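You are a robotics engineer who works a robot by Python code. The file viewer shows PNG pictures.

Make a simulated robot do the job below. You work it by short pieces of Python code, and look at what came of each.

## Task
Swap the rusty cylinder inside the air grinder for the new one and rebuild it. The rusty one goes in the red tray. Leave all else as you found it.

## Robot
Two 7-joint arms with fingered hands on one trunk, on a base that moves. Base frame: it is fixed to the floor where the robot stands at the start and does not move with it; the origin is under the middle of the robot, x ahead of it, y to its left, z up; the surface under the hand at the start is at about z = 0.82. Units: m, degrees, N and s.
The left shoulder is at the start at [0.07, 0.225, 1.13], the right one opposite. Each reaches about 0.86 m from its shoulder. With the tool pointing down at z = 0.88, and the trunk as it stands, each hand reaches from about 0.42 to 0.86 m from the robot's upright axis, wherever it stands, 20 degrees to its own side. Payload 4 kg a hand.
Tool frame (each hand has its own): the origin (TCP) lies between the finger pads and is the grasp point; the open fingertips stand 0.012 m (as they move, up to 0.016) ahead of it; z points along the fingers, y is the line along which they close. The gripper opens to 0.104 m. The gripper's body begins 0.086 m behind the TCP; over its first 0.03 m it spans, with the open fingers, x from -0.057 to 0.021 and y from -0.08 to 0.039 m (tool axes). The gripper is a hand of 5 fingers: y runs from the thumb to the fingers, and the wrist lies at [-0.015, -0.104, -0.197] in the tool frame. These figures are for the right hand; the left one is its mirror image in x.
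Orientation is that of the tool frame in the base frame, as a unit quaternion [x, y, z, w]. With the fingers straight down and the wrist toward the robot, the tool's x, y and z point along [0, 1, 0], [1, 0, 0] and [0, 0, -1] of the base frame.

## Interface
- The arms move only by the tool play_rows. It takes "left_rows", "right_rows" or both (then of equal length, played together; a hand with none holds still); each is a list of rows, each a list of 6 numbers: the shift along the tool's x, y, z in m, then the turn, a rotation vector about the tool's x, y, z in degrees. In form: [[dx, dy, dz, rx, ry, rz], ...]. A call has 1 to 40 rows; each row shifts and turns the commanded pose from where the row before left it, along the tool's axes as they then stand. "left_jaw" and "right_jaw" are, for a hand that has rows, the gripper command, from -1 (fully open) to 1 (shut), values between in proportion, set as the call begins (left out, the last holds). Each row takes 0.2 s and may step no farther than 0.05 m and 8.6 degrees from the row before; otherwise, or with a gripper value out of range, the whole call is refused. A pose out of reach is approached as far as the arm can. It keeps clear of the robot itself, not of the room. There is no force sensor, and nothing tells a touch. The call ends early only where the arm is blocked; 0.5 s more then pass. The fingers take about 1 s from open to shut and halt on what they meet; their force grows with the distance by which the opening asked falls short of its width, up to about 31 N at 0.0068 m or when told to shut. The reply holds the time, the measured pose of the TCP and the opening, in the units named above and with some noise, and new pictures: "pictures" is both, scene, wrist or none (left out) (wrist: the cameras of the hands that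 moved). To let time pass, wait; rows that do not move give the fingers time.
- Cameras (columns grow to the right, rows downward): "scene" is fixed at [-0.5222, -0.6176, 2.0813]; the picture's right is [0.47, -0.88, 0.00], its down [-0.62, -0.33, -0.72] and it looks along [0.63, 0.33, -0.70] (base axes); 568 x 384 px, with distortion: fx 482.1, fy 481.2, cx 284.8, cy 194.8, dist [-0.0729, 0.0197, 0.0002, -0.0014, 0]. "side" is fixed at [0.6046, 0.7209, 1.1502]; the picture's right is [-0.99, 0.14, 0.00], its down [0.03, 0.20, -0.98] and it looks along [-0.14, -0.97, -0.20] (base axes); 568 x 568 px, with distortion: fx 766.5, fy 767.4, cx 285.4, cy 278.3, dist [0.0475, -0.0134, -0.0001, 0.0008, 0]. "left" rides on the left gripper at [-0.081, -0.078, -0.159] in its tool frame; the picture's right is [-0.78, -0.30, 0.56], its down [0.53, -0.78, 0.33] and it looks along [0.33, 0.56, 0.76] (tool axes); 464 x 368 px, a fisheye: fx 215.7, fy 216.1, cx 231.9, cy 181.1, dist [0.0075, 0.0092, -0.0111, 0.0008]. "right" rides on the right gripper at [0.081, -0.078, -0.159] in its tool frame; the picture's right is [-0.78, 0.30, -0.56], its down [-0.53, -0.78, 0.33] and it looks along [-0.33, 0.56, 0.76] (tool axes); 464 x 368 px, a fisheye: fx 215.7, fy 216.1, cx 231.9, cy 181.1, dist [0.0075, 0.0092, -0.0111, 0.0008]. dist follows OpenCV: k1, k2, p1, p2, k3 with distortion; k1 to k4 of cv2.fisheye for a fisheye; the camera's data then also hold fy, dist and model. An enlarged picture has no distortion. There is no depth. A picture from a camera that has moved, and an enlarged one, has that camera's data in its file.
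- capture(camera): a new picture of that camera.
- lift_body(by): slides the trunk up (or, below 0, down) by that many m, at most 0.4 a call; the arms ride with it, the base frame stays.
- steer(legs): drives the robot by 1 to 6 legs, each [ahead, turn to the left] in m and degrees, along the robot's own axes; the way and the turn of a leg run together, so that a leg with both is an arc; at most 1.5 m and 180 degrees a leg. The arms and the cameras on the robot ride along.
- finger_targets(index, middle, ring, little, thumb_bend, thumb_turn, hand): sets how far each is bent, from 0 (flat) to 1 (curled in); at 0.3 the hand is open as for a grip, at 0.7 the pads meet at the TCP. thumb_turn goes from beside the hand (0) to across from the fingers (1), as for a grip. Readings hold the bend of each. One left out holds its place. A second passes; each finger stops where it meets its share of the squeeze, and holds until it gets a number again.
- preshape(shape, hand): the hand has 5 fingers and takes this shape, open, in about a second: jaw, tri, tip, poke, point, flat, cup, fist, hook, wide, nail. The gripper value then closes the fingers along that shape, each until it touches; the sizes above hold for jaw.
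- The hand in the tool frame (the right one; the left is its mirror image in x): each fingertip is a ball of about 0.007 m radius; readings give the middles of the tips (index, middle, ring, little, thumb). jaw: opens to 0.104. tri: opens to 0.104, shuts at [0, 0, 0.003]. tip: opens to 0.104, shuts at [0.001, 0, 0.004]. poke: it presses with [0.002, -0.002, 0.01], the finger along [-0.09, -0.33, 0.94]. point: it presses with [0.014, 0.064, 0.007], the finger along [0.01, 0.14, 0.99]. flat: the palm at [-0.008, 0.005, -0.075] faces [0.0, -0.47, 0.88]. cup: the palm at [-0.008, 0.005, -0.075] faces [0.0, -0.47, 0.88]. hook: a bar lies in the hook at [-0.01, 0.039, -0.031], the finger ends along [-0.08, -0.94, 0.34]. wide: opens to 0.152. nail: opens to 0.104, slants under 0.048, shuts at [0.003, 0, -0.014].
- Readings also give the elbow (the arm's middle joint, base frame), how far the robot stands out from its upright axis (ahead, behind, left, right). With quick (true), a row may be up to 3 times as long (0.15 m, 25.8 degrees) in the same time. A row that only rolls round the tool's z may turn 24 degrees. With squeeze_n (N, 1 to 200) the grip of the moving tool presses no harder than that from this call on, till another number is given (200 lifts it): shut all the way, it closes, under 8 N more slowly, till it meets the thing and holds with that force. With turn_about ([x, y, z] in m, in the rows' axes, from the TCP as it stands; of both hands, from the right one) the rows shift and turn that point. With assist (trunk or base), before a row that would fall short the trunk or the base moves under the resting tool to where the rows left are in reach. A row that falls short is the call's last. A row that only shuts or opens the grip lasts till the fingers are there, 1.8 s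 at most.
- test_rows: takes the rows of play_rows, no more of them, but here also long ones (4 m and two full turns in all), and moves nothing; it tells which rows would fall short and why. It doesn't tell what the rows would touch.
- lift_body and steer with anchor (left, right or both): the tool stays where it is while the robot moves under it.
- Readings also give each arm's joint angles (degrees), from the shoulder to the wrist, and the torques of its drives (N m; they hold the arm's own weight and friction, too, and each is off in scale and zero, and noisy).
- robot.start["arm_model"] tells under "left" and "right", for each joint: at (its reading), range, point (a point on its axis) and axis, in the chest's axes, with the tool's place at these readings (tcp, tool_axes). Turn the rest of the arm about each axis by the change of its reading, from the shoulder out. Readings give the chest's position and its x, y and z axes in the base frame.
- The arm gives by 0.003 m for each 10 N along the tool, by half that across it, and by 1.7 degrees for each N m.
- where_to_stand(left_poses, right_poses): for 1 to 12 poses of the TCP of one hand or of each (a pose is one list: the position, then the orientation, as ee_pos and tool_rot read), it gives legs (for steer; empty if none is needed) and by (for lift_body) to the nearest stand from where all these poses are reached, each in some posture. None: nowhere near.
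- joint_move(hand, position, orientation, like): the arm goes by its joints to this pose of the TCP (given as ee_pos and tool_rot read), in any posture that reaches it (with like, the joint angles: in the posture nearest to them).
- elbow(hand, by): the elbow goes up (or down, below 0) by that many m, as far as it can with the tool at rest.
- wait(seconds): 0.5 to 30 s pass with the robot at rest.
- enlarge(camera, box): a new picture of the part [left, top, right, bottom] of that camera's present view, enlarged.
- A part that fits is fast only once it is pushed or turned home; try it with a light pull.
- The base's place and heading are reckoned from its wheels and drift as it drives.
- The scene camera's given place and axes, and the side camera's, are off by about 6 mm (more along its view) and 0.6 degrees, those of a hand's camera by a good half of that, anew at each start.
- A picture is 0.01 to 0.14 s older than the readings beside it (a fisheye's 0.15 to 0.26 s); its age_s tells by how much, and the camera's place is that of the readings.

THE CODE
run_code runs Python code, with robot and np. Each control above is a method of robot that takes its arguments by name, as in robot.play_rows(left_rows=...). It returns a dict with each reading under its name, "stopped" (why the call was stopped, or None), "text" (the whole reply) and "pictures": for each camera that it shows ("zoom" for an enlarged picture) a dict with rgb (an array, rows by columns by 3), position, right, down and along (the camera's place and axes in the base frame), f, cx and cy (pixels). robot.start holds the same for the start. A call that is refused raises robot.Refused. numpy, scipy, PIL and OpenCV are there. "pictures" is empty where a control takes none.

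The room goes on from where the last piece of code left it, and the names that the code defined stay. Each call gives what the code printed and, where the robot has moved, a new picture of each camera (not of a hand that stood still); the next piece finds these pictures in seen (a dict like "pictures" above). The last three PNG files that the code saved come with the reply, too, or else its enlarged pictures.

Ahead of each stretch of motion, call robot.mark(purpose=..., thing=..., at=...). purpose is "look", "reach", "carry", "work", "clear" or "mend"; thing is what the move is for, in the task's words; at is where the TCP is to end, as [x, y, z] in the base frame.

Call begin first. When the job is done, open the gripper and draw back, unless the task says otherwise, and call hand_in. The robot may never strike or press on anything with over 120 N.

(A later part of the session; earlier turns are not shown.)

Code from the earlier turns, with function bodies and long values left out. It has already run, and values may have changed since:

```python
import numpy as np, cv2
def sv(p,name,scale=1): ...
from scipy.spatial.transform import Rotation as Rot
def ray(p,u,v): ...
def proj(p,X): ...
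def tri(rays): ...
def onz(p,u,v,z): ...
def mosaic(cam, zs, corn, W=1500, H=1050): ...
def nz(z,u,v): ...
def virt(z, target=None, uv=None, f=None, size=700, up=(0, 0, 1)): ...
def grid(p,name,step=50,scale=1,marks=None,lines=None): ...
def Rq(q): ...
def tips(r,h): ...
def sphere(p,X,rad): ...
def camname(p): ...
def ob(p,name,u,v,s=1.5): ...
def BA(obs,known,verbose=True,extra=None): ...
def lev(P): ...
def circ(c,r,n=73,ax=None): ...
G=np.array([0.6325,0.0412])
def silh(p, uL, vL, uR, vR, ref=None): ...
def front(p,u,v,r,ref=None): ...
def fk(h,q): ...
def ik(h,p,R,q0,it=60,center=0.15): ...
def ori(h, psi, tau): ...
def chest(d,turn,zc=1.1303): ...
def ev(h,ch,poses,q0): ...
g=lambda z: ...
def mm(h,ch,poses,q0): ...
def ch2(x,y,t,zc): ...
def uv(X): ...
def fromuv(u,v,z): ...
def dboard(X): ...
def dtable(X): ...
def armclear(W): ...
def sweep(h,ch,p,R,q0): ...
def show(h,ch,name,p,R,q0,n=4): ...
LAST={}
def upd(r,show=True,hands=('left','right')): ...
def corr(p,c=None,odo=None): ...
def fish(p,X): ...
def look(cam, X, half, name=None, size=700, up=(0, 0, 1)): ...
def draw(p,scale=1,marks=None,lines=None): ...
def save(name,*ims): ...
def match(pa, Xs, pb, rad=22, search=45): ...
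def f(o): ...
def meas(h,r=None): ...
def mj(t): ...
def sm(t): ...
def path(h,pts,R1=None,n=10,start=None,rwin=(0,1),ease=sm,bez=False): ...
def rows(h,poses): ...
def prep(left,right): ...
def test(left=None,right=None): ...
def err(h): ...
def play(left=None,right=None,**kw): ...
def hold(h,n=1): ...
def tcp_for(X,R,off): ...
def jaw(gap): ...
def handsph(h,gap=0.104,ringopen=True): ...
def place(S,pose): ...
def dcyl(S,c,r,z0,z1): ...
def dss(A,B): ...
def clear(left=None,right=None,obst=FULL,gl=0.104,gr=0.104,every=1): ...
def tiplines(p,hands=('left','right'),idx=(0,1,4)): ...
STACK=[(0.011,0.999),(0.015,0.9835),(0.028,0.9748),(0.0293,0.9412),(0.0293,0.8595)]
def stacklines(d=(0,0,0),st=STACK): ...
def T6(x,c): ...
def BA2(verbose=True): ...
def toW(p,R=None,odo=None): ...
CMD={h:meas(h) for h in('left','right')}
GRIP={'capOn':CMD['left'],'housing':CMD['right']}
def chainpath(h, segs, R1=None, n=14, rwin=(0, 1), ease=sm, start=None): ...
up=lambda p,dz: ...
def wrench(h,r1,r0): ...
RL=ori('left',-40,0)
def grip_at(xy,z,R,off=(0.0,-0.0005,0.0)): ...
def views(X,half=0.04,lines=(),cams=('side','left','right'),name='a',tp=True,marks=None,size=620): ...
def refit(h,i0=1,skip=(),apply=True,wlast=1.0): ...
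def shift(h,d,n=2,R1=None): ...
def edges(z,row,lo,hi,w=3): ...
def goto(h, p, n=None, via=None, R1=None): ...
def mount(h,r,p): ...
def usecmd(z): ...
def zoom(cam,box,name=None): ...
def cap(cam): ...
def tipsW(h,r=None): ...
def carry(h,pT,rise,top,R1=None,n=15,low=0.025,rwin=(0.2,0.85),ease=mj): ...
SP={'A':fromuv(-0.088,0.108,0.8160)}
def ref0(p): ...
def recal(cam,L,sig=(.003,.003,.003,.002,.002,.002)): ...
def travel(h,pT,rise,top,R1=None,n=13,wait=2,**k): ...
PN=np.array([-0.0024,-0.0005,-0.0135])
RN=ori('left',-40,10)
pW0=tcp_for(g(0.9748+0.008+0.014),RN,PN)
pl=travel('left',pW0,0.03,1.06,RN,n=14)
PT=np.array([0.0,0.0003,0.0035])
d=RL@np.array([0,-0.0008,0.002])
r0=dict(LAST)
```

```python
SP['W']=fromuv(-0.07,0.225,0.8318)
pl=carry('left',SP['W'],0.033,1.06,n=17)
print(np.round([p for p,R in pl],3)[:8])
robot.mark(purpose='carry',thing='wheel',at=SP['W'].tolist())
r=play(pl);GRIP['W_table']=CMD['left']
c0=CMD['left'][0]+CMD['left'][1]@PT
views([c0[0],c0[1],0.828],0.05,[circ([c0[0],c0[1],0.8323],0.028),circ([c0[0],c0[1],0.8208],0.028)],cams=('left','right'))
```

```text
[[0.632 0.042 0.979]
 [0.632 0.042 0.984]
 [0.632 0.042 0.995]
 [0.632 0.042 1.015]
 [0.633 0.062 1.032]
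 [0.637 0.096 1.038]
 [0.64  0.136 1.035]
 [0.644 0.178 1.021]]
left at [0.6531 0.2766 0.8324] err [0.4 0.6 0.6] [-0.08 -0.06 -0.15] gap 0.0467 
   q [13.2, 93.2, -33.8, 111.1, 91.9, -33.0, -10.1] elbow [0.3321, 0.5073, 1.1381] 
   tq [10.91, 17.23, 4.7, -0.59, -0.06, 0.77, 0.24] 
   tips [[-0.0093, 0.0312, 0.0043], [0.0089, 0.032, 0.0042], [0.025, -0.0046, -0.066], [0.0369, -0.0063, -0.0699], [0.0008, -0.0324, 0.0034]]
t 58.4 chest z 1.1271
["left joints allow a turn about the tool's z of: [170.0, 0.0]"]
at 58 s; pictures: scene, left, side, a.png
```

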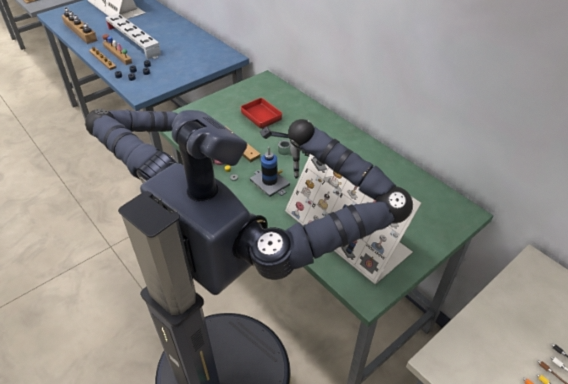

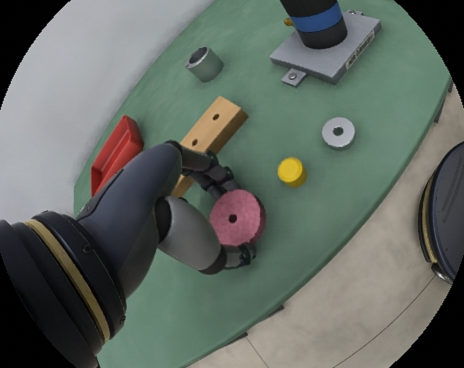

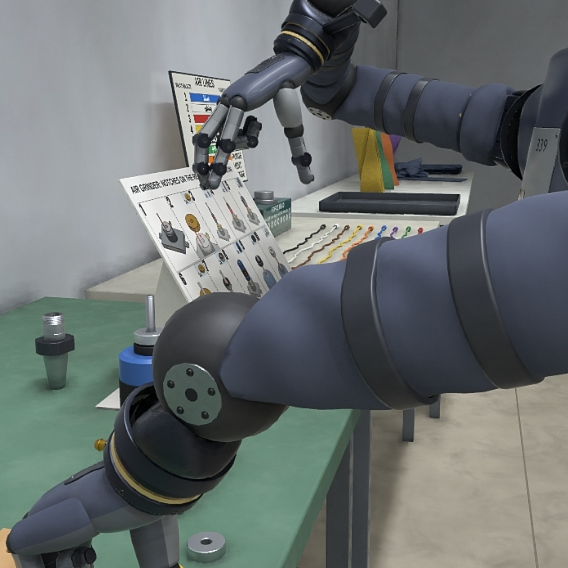

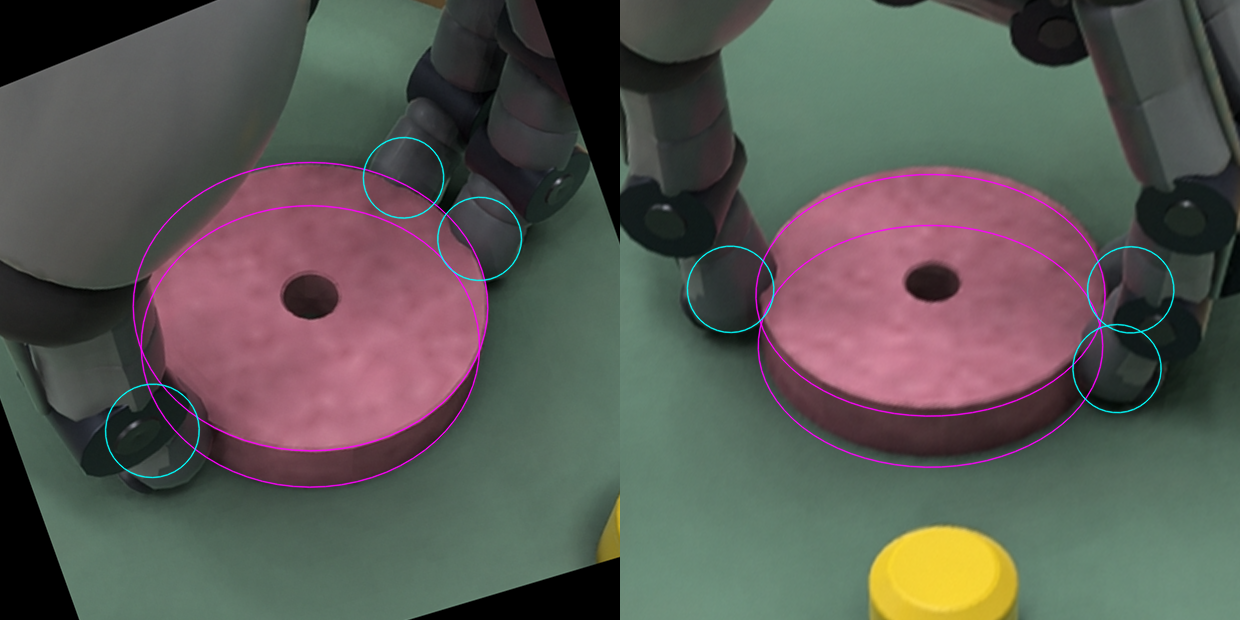

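```python
pB=tcp_for(g(0.9615),RN,PN)
robot.mark(purpose='reach',thing='lower flange',at=pB.tolist())
pl=[(up(CMD['left'][0],-0.0005),RL)]*2+chainpath('left',[[up(SP['W'],0.02)],[up(SP['W'],0.21),up(pB,0.11),up(pB,0.066)]],RN,n=13,ease=mj,rwin=(0.2,0.9),start=(up(CMD['left'][0],-0.0005),RL))
OB2=[(G,0.03,0.82,0.945),(G,0.016,0.94,0.963),(G,0.004,0.96,0.997)]
clear(pl[-6:],None,obst=OB2,gl=0.066)
r=play(pl,left_jaw=jaw(0.068))
r=upd(robot.preshape(shape='nail',hand='left'),False)
r=play(path('left',[pB],n=8),left_jaw=jaw(0.037))
views(g(0.963),0.04,[circ(g(0.963),0.015),circ(g(0.9535),0.016)])
```

```text
0 hands  209 | L [0.641 0.139 1.027] board  216 table  194 obst   70
 1 hands  174 | L [0.638 0.096 1.034] board  175 table  201 obst   43
 2 hands  150 | L [0.635 0.064 1.032] board  143 table  198 obst   35
 3 hands  132 | L [0.633 0.045 1.023] board  124 table  190 obst   35
 4 hands  127 | L [0.633 0.041 1.015] board  120 table  182 obst   32
 5 hands  127 | L [0.633 0.041 1.014] board  119 table  180 obst   31
Traceback (most recent call last):
  File "code52", line 6, in <module>
    r=play(pl,left_jaw=jaw(0.068))
  File "code20", line 41, in play
    k=prep(left,right);r=robot.play_rows(**k,**kw);upd(r,False)
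                         ~~~~~~~~~~~~~~~^^^^^^^^^^
Refused: row 8 steps farther than a row can; nothing moved
at 58 s; pictures: scene, side
```

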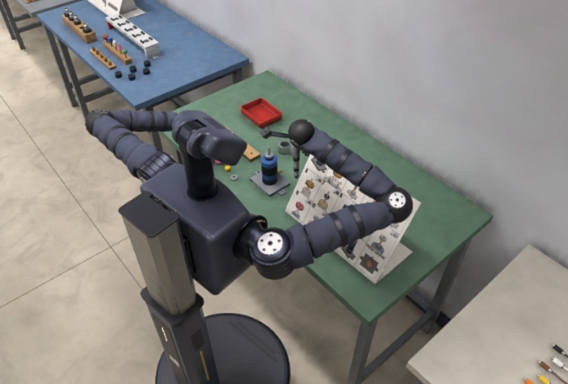

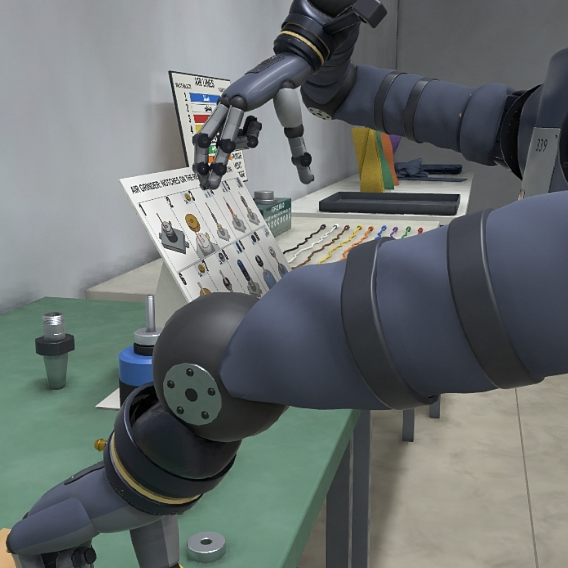

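```python
_chain=chainpath
def chainpath(h,segs,R1=None,n=14,vmax=0.046,**k):
    while True:
        ps=_chain(h,segs,R1,n=n,**k);p,R=k.get('start') or CMD[h]
        X=np.array([p]+[a for a,b in ps]);Rs=[R]+[b for a,b in ps]
        if np.linalg.norm(np.diff(X,axis=0),axis=1).max()<=vmax and max(Rot.from_matrix(a.T@b).magnitude() for a,b in zip(Rs,Rs[1:]))<np.radians(8.3): return ps
        n+=1
pl=[(up(CMD['left'][0],-0.0005),RL)]*2+chainpath('left',[[up(SP['W'],0.02)],[up(SP['W'],0.21),up(pB,0.11),up(pB,0.066)]],RN,n=13,ease=mj,rwin=(0.2,0.9),start=(up(CMD['left'][0],-0.0005),RL))
r=play(pl,left_jaw=jaw(0.068))
r=upd(robot.preshape(shape='nail',hand='left'),False)
r=play(path('left',[pB],n=8),left_jaw=jaw(0.037))
views(g(0.963),0.04,[circ(g(0.963),0.015),circ(g(0.9535),0.016)])
```

```text
left at [0.632  0.041  1.0139] err [-0.9  0.1  0.1] [ 0.11 -0.22 -0.11] gap 0.0703 
   q [56.8, 49.1, -31.9, 119.9, 73.7, -90.8, 31.2] elbow [0.4893, 0.3774, 1.0212] 
   tq [18.75, 3.13, 3.88, -0.65, -0.44, 0.77, 0.14] 
   tips [[-0.0083, 0.0415, 0.0043], [0.0095, 0.0413, 0.0039], [0.0251, -0.0066, -0.055], [0.0357, -0.0077, -0.0627], [-0.0002, -0.0423, 0.0021]]
t 62.8 chest z 1.1275
["left joints allow a turn about the tool's z of: [190.0, -170.0]"]
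left at [0.633  0.0415 0.9473] err [ 0.1  0.6 -0.5] [ 0.11 -0.22 -0.11] gap 0.036 
   q [46.4, 51.4, -33.5, 121.6, 67.6, -82.1, 28.7] elbow [0.4611, 0.3921, 0.9913] 
   tq [18.17, 5.83, 4.08, 1.09, -0.37, 0.74, 0.19] 
   tips [[-0.001, 0.0256, -0.0138], [0.0086, -0.0042, -0.0464], [0.0251, -0.0066, -0.055], [0.0369, -0.0074, -0.063], [-0.0008, -0.0266, -0.0153]]
t 65.9 chest z 1.1275
["left joints allow a turn about the tool's z of: [190.0, -140.0]"]
at 66 s; pictures: scene, left, side, a.png
```

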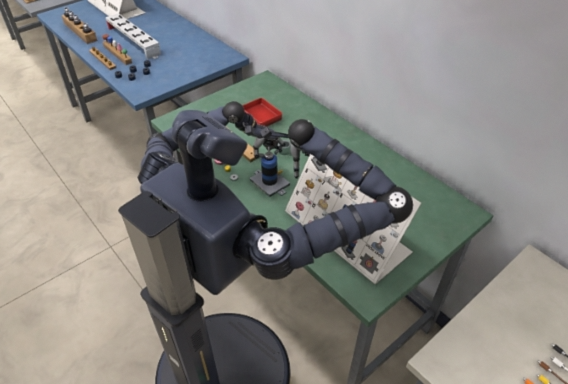

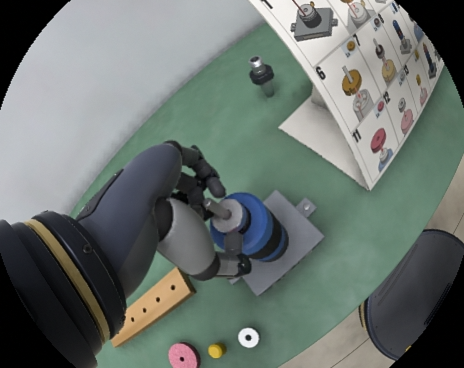

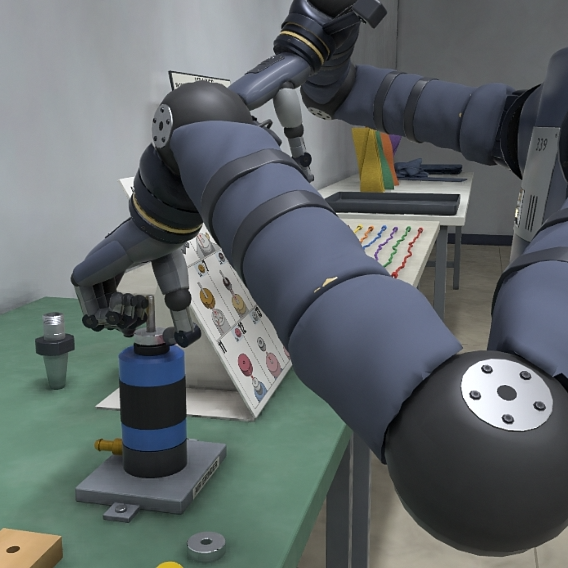

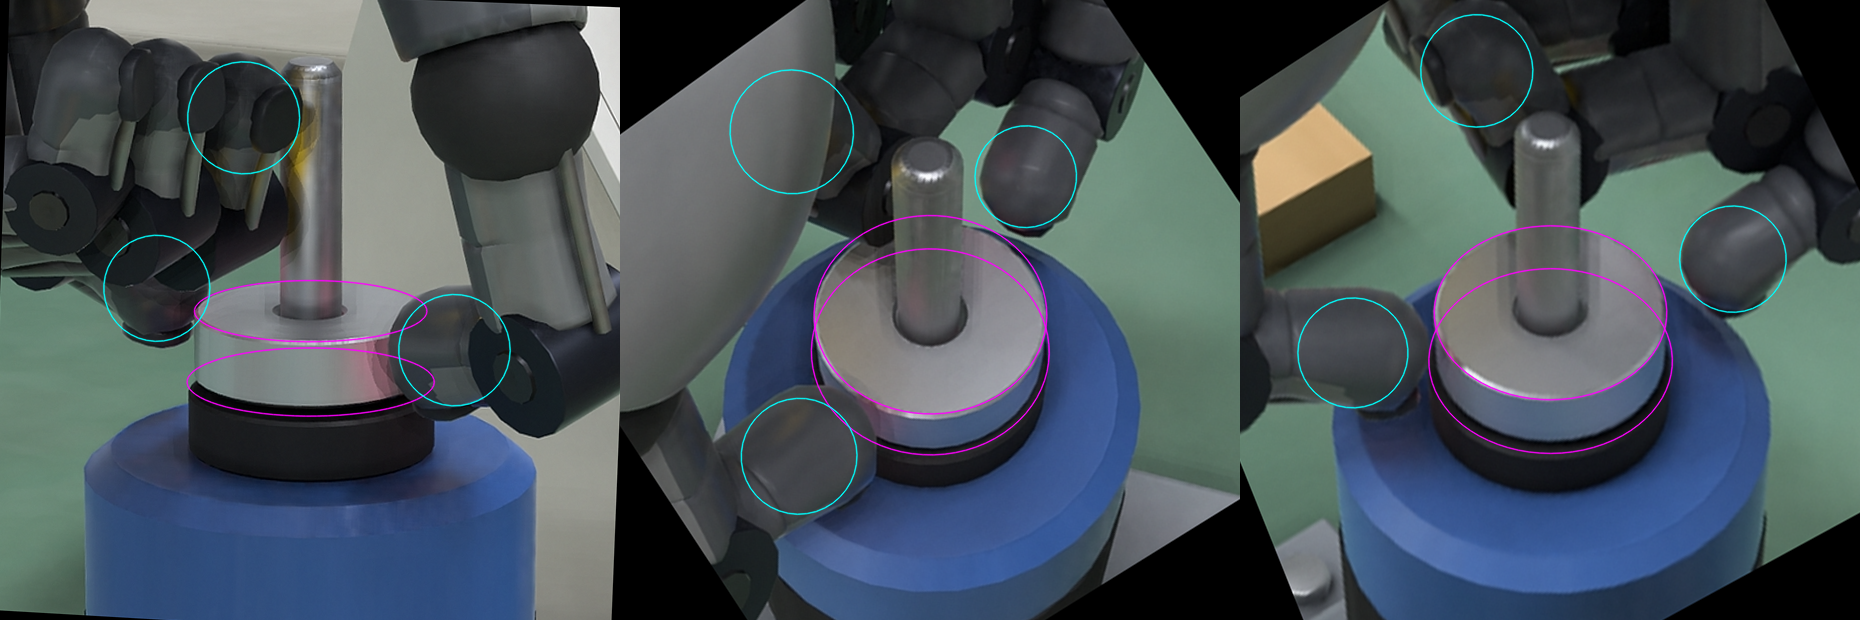

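```python
r=play(shift('left',[0,0,-0.0016],1))
r=play(hold('left'),left_jaw=1,squeeze_n=10);r0=dict(LAST);GRIP['B_on']=CMD['left']
robot.mark(purpose='carry',thing='lower flange',at=up(CMD['left'][0],0.005).tolist())
r=play(shift('left',[0,0,0.005],2));print(wrench('left',LAST,r0))
views(g(0.963),0.04,[circ(g(0.9675),0.015),circ(g(0.9527),0.016)])
```

```text
left at [0.6319 0.0405 0.9467] err [-1.  -0.4  0.5] [ 0.11 -0.22 -0.11] gap 0.0368 
   q [46.3, 51.4, -33.5, 121.6, 67.4, -82.0, 28.7] elbow [0.4603, 0.3914, 0.9901] 
   tq [17.91, 5.9, 4.31, 0.68, -0.38, 0.76, 0.15] 
   tips [[-0.0025, 0.0256, -0.0141], [0.0086, -0.0042, -0.0464], [0.0251, -0.0066, -0.055], [0.0369, -0.0074, -0.063], [-0.0008, -0.0266, -0.0153]]
t 66.4 chest z 1.1275
["left joints allow a turn about the tool's z of: [190.0, -140.0]"]
left at [0.6318 0.0405 0.947 ] err [-1.1 -0.4  0.8] [ 0.11 -0.22 -0.11] gap 0.024 
   q [46.3, 51.4, -33.5, 121.6, 67.4, -82.0, 28.7] elbow [0.4603, 0.3914, 0.9901] 
   tq [18.41, 5.22, 3.99, 0.74, -0.23, 0.56, 0.18] 
   tips [[-0.0024, 0.0179, -0.0141], [0.0089, -0.0047, -0.0516], [0.0247, -0.0074, -0.0599], [0.0364, -0.0075, -0.0655], [-0.0012, -0.0203, -0.0147]]
t 67.7 chest z 1.1275
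["left joints allow a turn about the tool's z of: [190.0, -140.0]"]
left at [0.6322 0.0406 0.9521] err [-0.7 -0.3  0.9] [ 0.11 -0.22 -0.11] gap 0.0233 
   q [47.0, 51.2, -33.5, 121.6, 67.8, -82.7, 29.0] elbow [0.4649, 0.3928, 0.9928] 
   tq [19.18, 4.15, 4.21, 0.53, -0.19, 0.71, 0.23] 
   tips [[-0.0024, 0.0179, -0.0141], [0.0092, -0.0027, -0.0577], [0.0251, -0.0061, -0.0651], [0.0372, -0.0058, -0.0702], [-0.0016, -0.0207, -0.0152]]
t 68.6 chest z 1.1275
["left joints allow a turn about the tool's z of: [190.0, -140.0]"]
(array([ 2.9, -4.1,  2.6]), array([ 0.89,  0.66, -0.1 ]))
at 69 s; pictures: scene, left, side, a.png
```

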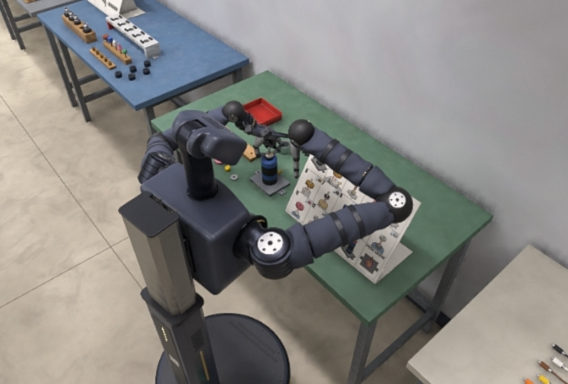

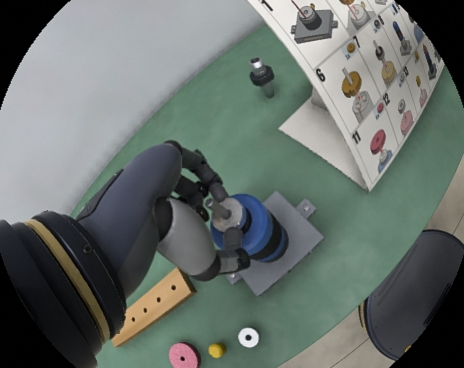

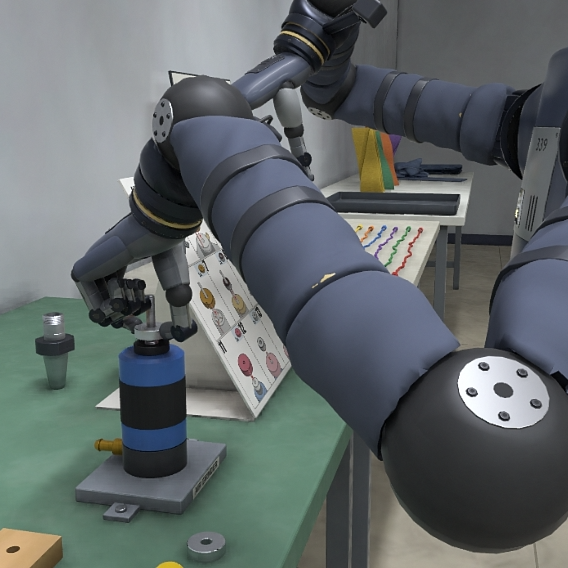

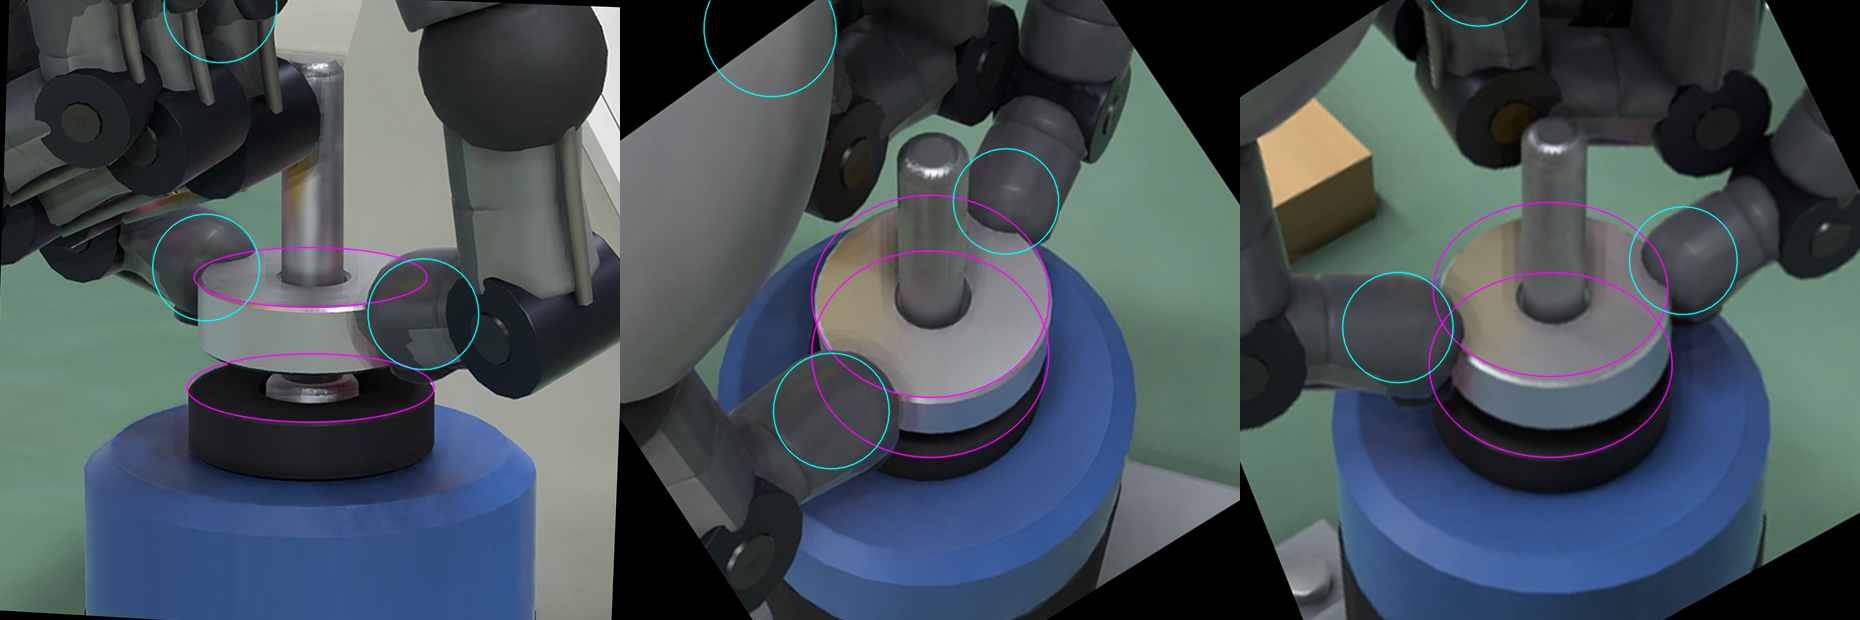

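```python
RN2=ori('left',-28,10)
def spot(u,v,zc,R,P_=PN): 
    X=fromuv(u,v,0);p=X-R@P_;p[2]=zc;return p
SP['B']=spot(-0.075,0.285,0.8138,RN2)
p0=CMD['left'][0]
pl=chainpath('left',[[p0+[0.0006,0,0.042]],[up(p0,0.09),up(SP['B'],0.22),up(SP['B'],0.025)],[SP['B']]],RN2,n=17,ease=mj,rwin=(0.3,0.85))
test(pl);ch=(np.array(LAST['chest position']),np.array(LAST['chest axes']).T)
show('left',ch,'B',SP['B'],RN2,LAST['left_joint angles']);show('left',ch,'ring',spot(-0.075,0.33,0.8138,RN2),RN2,LAST['left_joint angles']);show('left',ch,'bear',spot(-0.075,0.37,0.8138,RN2),RN2,LAST['left_joint angles'])
```

```text
left_rows 19 max step 0.0459 1.71
every row is in reach
left fingertips at the last pose, as now bent (base frame): [[0.688, 0.329, 0.828], [0.679, 0.355, 0.869], [0.684, 0.371, 0.873], [0.69, 0.383, 0.876], [0.654, 0.347, 0.829]]
B: wrist [0.6  0.43 1.01] best q [-3, 95, -24, 98, 118, -29, -23] | [ez 1.11 m0/j3 c13] [ez 1.12 m46/j4 c13] [ez 1.15 m46/j4 c13] [ez 1.19 m24/j5 c13] [ez 1.22 m2/j5 c13]
ring: wrist [0.62 0.47 1.01] best q [75, 91, -97, 89, 120, -38, -32] | [ez 1.12 m1/j3 c13] [ez 1.12 m22/j3 c13] [ez 1.12 m44/j5 c13] [ez 1.13 m42/j5 c13] [ez 1.19 m7/j5 c13]
bear: wrist [0.63 0.5  1.01] best q [-7, 77, 2, 79, 106, -54, -33] | [ez 1.13 m7/j3 c13] [ez 1.11 m37/j5 c13] [ez 1.05 m58/j5 c13] [ez 0.93 m1/j6 c6] [ez 1.24 m2/j3 c13]
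at 69 s; pictures: scene, side
```

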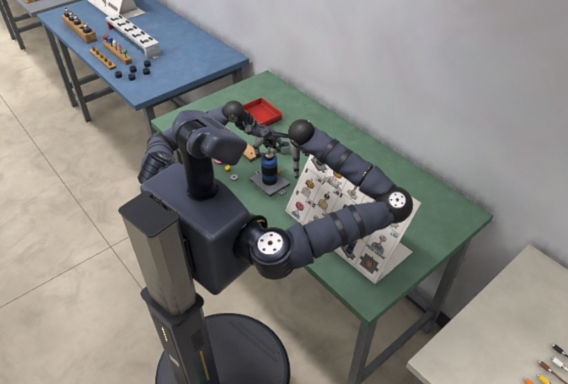

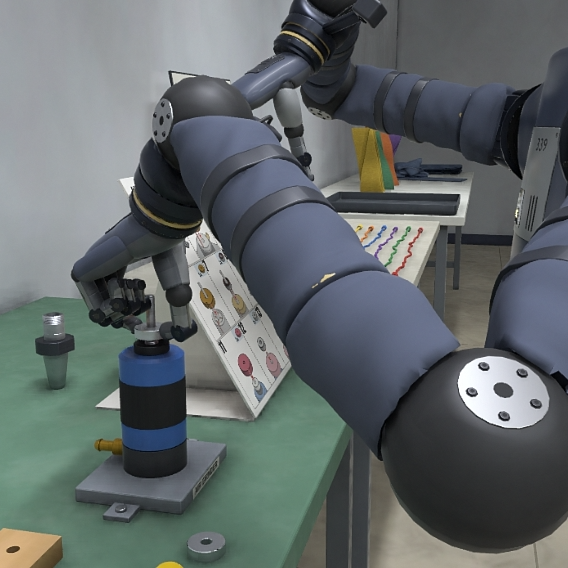

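```python
robot.mark(purpose='carry',thing='lower flange',at=SP['B'].tolist())
r=play(pl);GRIP['B_table']=CMD['left']
def tabview(rad,th,P_=PN,cams=('left','right'),half=0.04):
    c0=CMD['left'][0]+CMD['left'][1]@P_
    views([c0[0],c0[1],0.8208+th/2],half,[circ([c0[0],c0[1],0.8208+th],rad),circ([c0[0],c0[1],0.8208],rad)],cams=cams)
tabview(0.015,0.008)
```

```text
left at [0.6717 0.334  0.8158] err [0.5 0.8 2. ] [ 0.03 -0.08 -0.22] gap 0.0233 
   q [15.3, 92.8, -40.2, 97.2, 115.6, -31.5, -23.4] elbow [0.3303, 0.5069, 1.1365] 
   tq [9.94, 17.86, 4.5, -1.93, -0.08, 0.52, 0.19] 
   tips [[-0.0019, 0.0183, -0.0154], [0.0092, -0.0027, -0.0577], [0.0251, -0.0031, -0.0652], [0.0367, -0.0049, -0.0702], [-0.0007, -0.0208, -0.015]]
t 72.7 chest z 1.1288
["left joints allow a turn about the tool's z of: [150.0, 0.0]"]
at 73 s; pictures: scene, left, side, a.png
```

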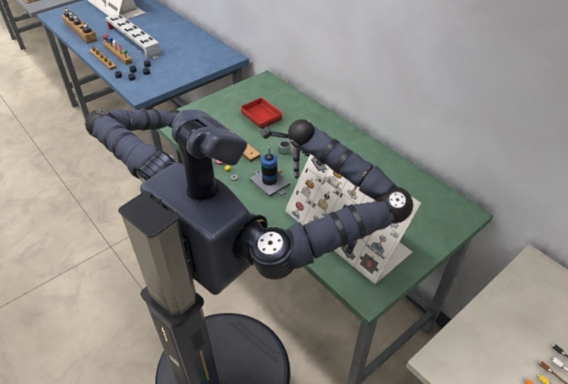

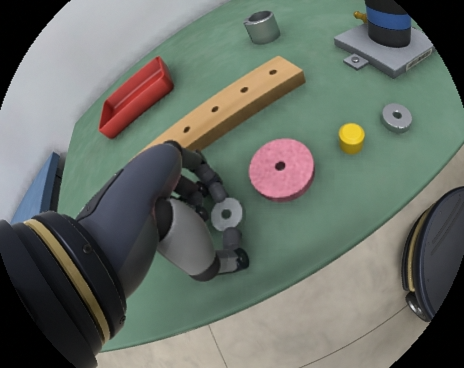

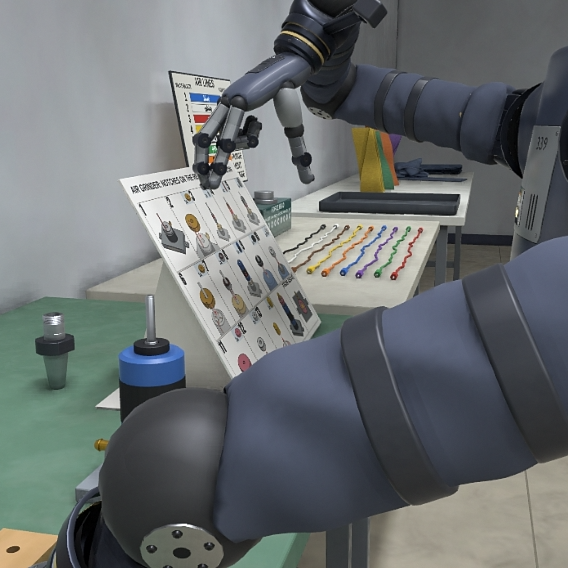

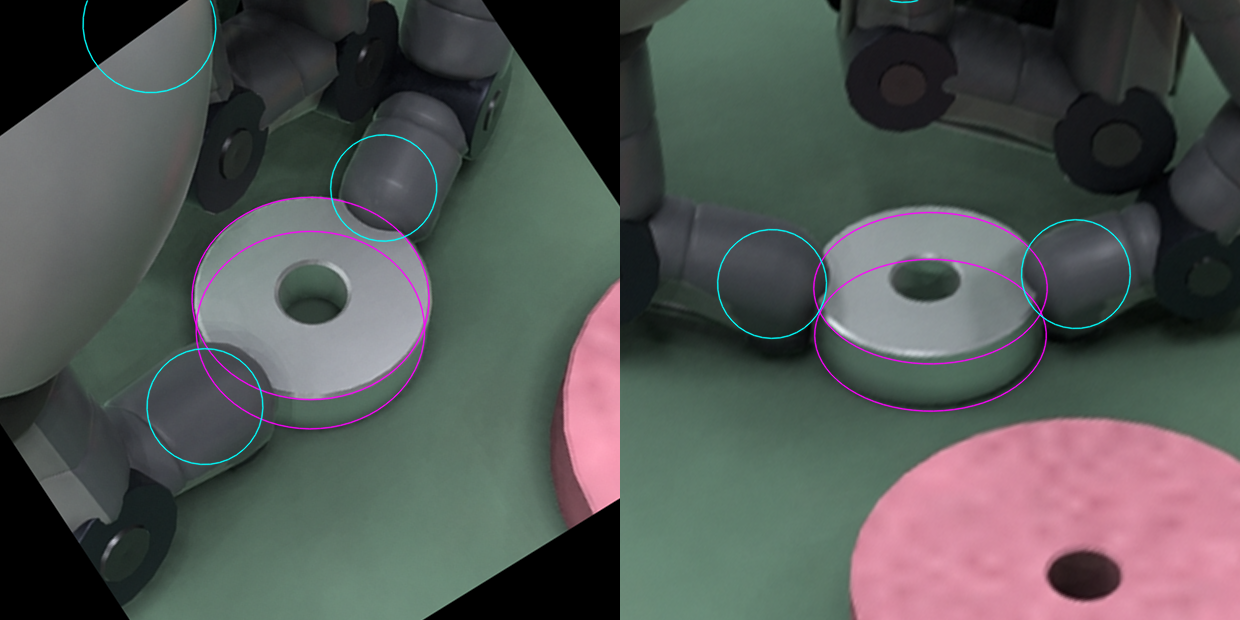

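```python
pR=tcp_for(g(0.9515),RN,PN)+[0.0006,0,0]
def back(h,pT,R1,hover,top=0.06,lift=0.02,wait=2,n=15):
    p0=CMD[h][0];ph=np.array([pT[0],pT[1],hover])
    return hold(h,wait)+chainpath(h,[[up(p0,lift)],[[p0[0],p0[1],hover+top*0.5],up(ph,top),ph],[pT]],R1,n=n,ease=mj,rwin=(0.1,0.6))
pl=back('left',pR,RN,1.0)
print(np.round([p for p,R in pl],3)[-12:])
robot.mark(purpose='reach',thing='ring',at=pR.tolist())
r=play(pl,left_jaw=jaw(0.039))
views(g(0.955),0.04,[circ(g(0.9445),0.016),circ(g(0.9527),0.016)])
```

```text
[[0.66  0.248 0.984]
 [0.655 0.208 1.005]
 [0.65  0.165 1.019]
 [0.644 0.122 1.027]
 [0.639 0.082 1.026]
 [0.635 0.049 1.015]
 [0.633 0.041 0.989]
 [0.633 0.041 0.966]
 [0.633 0.041 0.951]
 [0.633 0.041 0.942]
 [0.633 0.041 0.938]
 [0.633 0.041 0.938]]
left at [0.6328 0.0404 0.9385] err [-0.7 -0.4  0.7] [ 0.07 -0.1   0.14] gap 0.0401 
   q [45.9, 52.4, -34.7, 121.7, 67.1, -80.1, 29.0] elbow [0.4589, 0.3984, 0.9914] 
   tq [17.83, 5.47, 4.07, 1.1, -0.44, 0.76, 0.23] 
   tips [[-0.0025, 0.0272, -0.0141], [0.0092, -0.0037, -0.0473], [0.0255, -0.0079, -0.0546], [0.036, -0.0082, -0.0621], [-0.0021, -0.0279, -0.015]]
t 78.0 chest z 1.1277
["left joints allow a turn about the tool's z of: [190.0, -140.0]"]
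at 78 s; pictures: scene, left, side, a.png
```

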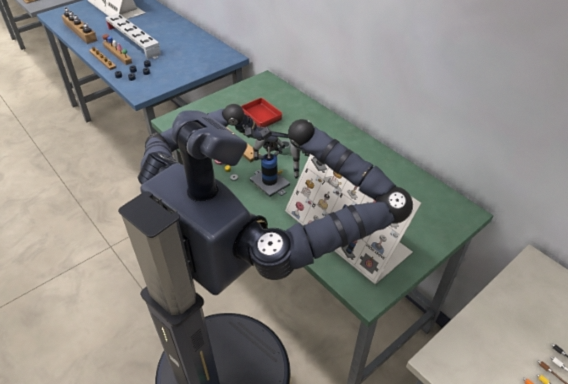

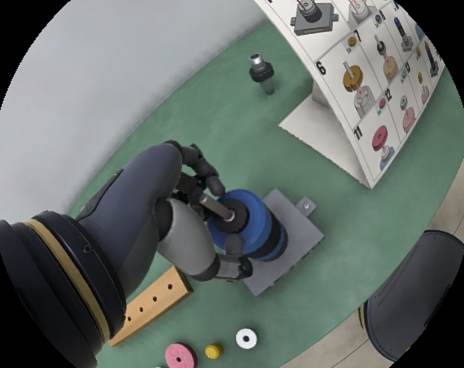

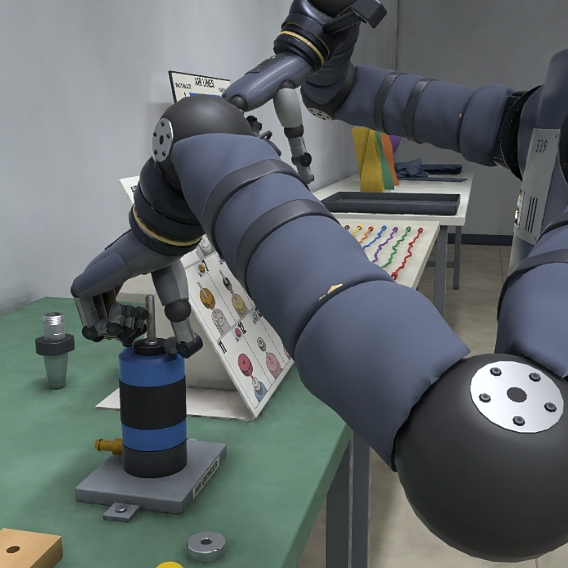

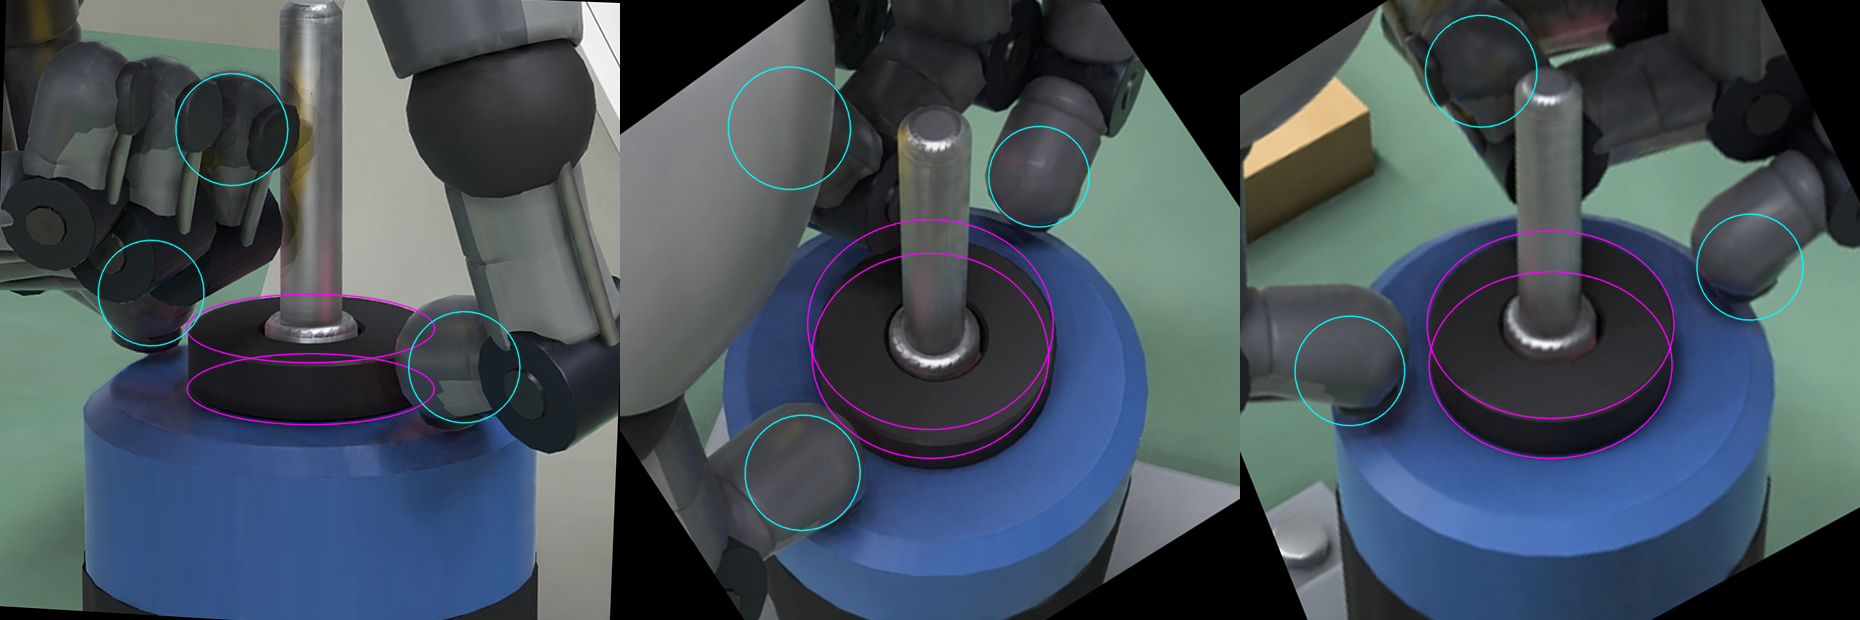

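```python
r=play(shift('left',[-0.0012,-0.0013,-0.0004],1))
r=play(hold('left'),left_jaw=1,squeeze_n=10);r0=dict(LAST);GRIP['R_on']=CMD['left']
robot.mark(purpose='carry',thing='ring',at=up(CMD['left'][0],0.005).tolist())
r=play(shift('left',[0,0,0.005],2));print(wrench('left',LAST,r0))
views(g(0.955),0.04,[circ(g(0.9495),0.016),circ(g(0.9577),0.016)])
```

```text
left at [0.6319 0.0406 0.9374] err [-0.4  1.1  0. ] [ 0.07 -0.1   0.14] gap 0.0401 
   q [45.9, 52.2, -34.9, 121.9, 66.8, -80.2, 29.4] elbow [0.4592, 0.3951, 0.9947] 
   tq [18.43, 4.84, 4.14, 1.12, -0.39, 0.66, 0.19] 
   tips [[-0.0025, 0.0272, -0.0141], [0.0092, -0.0037, -0.0473], [0.0255, -0.0079, -0.0546], [0.036, -0.0082, -0.0621], [-0.0021, -0.0279, -0.015]]
t 78.5 chest z 1.1277
["left joints allow a turn about the tool's z of: [200.0, -140.0]"]
left at [0.6318 0.0408 0.9379] err [-0.5  1.3  0.5] [ 0.07 -0.1   0.14] gap 0.0273 
   q [46.0, 52.2, -34.9, 121.9, 66.9, -80.3, 29.3] elbow [0.4592, 0.3951, 0.9947] 
   tq [18.3, 5.66, 4.02, 0.66, -0.19, 0.63, 0.15] 
   tips [[-0.0023, 0.0202, -0.0135], [0.0087, -0.0042, -0.0516], [0.0252, -0.0065, -0.0596], [0.0357, -0.0065, -0.0674], [-0.0019, -0.0219, -0.0151]]
t 79.8 chest z 1.1277
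["left joints allow a turn about the tool's z of: [200.0, -140.0]"]
left at [0.6315 0.0395 0.9429] err [-0.8 -0.1  0.5] [ 0.07 -0.1   0.14] gap 0.0267 
   q [46.6, 52.0, -34.8, 121.9, 67.2, -80.9, 29.6] elbow [0.4625, 0.3953, 0.9955] 
   tq [18.39, 4.27, 4.3, 0.62, -0.25, 0.87, 0.18] 
   tips [[-0.0023, 0.0202, -0.0135], [0.0089, -0.003, -0.0576], [0.0249, -0.0052, -0.0648], [0.037, -0.0065, -0.0702], [-0.0019, -0.0219, -0.0151]]
t 80.7 chest z 1.1277
["left joints allow a turn about the tool's z of: [200.0, -140.0]"]
(array([ 2. , -3.9,  1.1]), array([0.65, 0.3 , 0.01]))
at 81 s; pictures: scene, left, side, a.png
```

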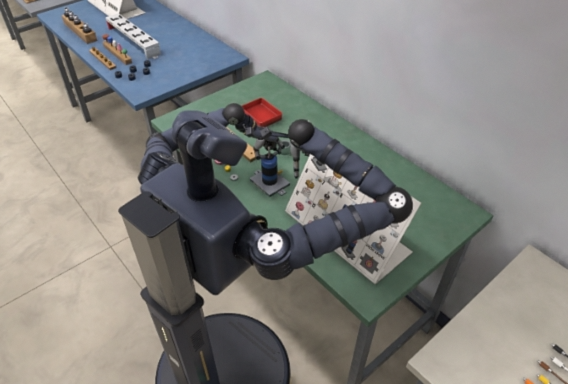

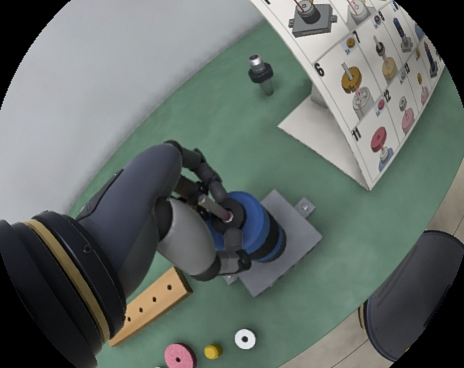

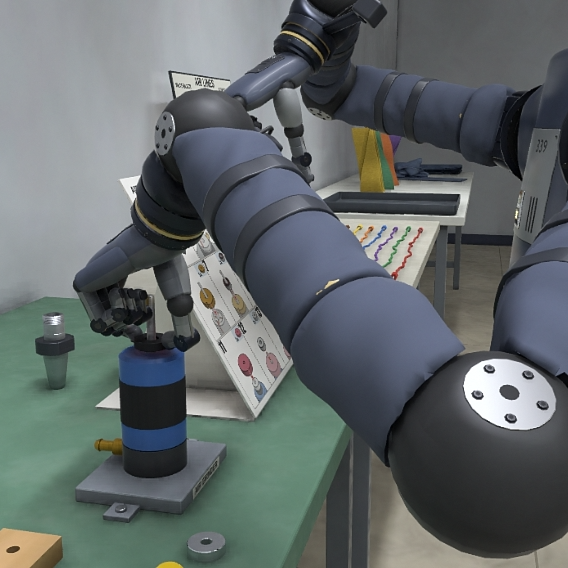

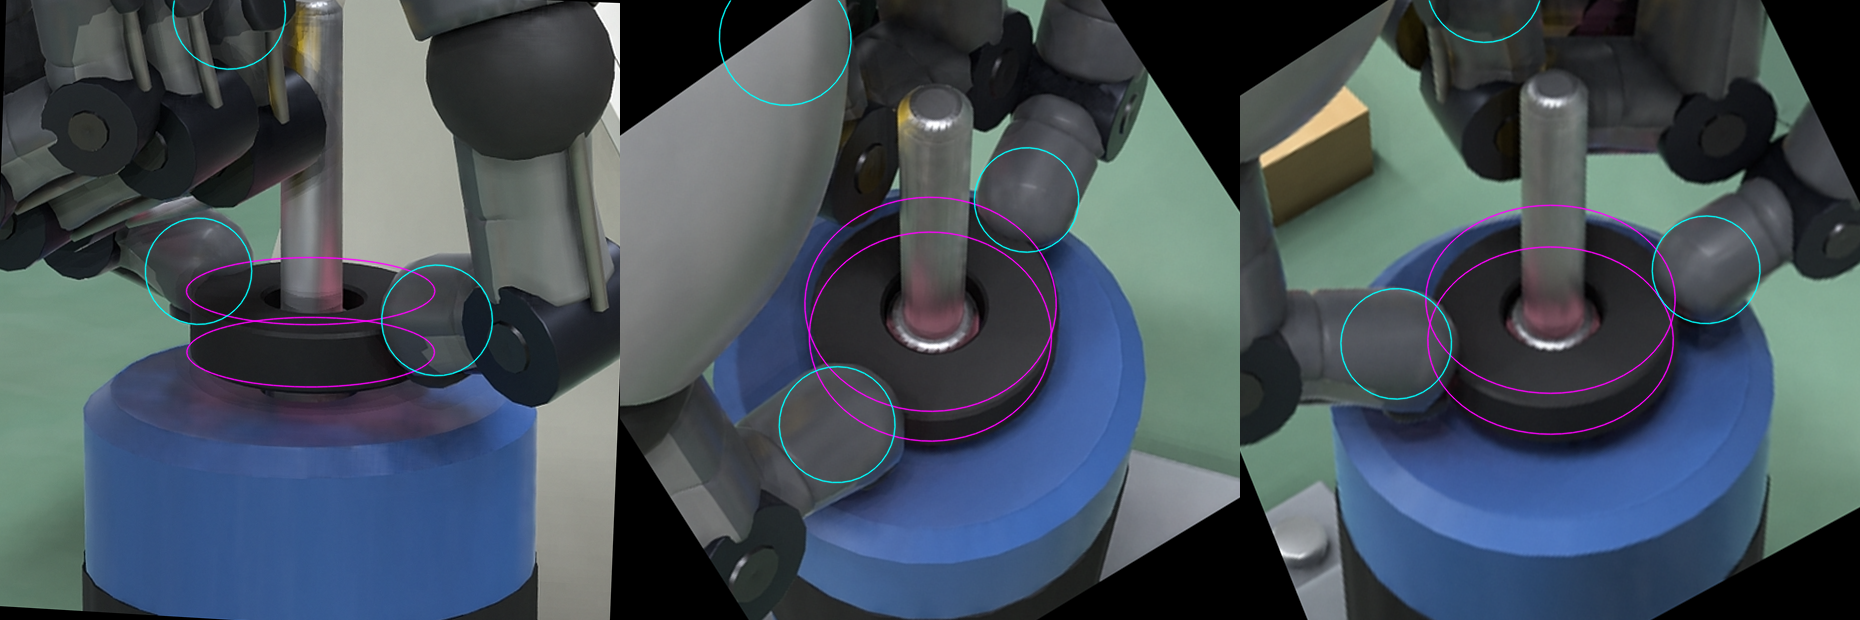

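```python
a=look('side',g(0.955),0.025,size=620);upd(robot.wait(seconds=1.0),False);b=look('side',g(0.955),0.025,size=620)
print(LAST['left_fingertips'],LAST['left_finger_gap'])
save('a',draw(a),draw(b),np.uint8(np.clip(np.abs(a['rgb'].astype(int)-b['rgb'])*4,0,255)))
```

```text
[[-0.0023, 0.0202, -0.0135], [0.0089, -0.0018, -0.0592], [0.0255, -0.0031, -0.0673], [0.037, -0.0065, -0.0702], [-0.0019, -0.0219, -0.0151]] 0.0267
at 82 s; pictures: scene, side, a.png
```

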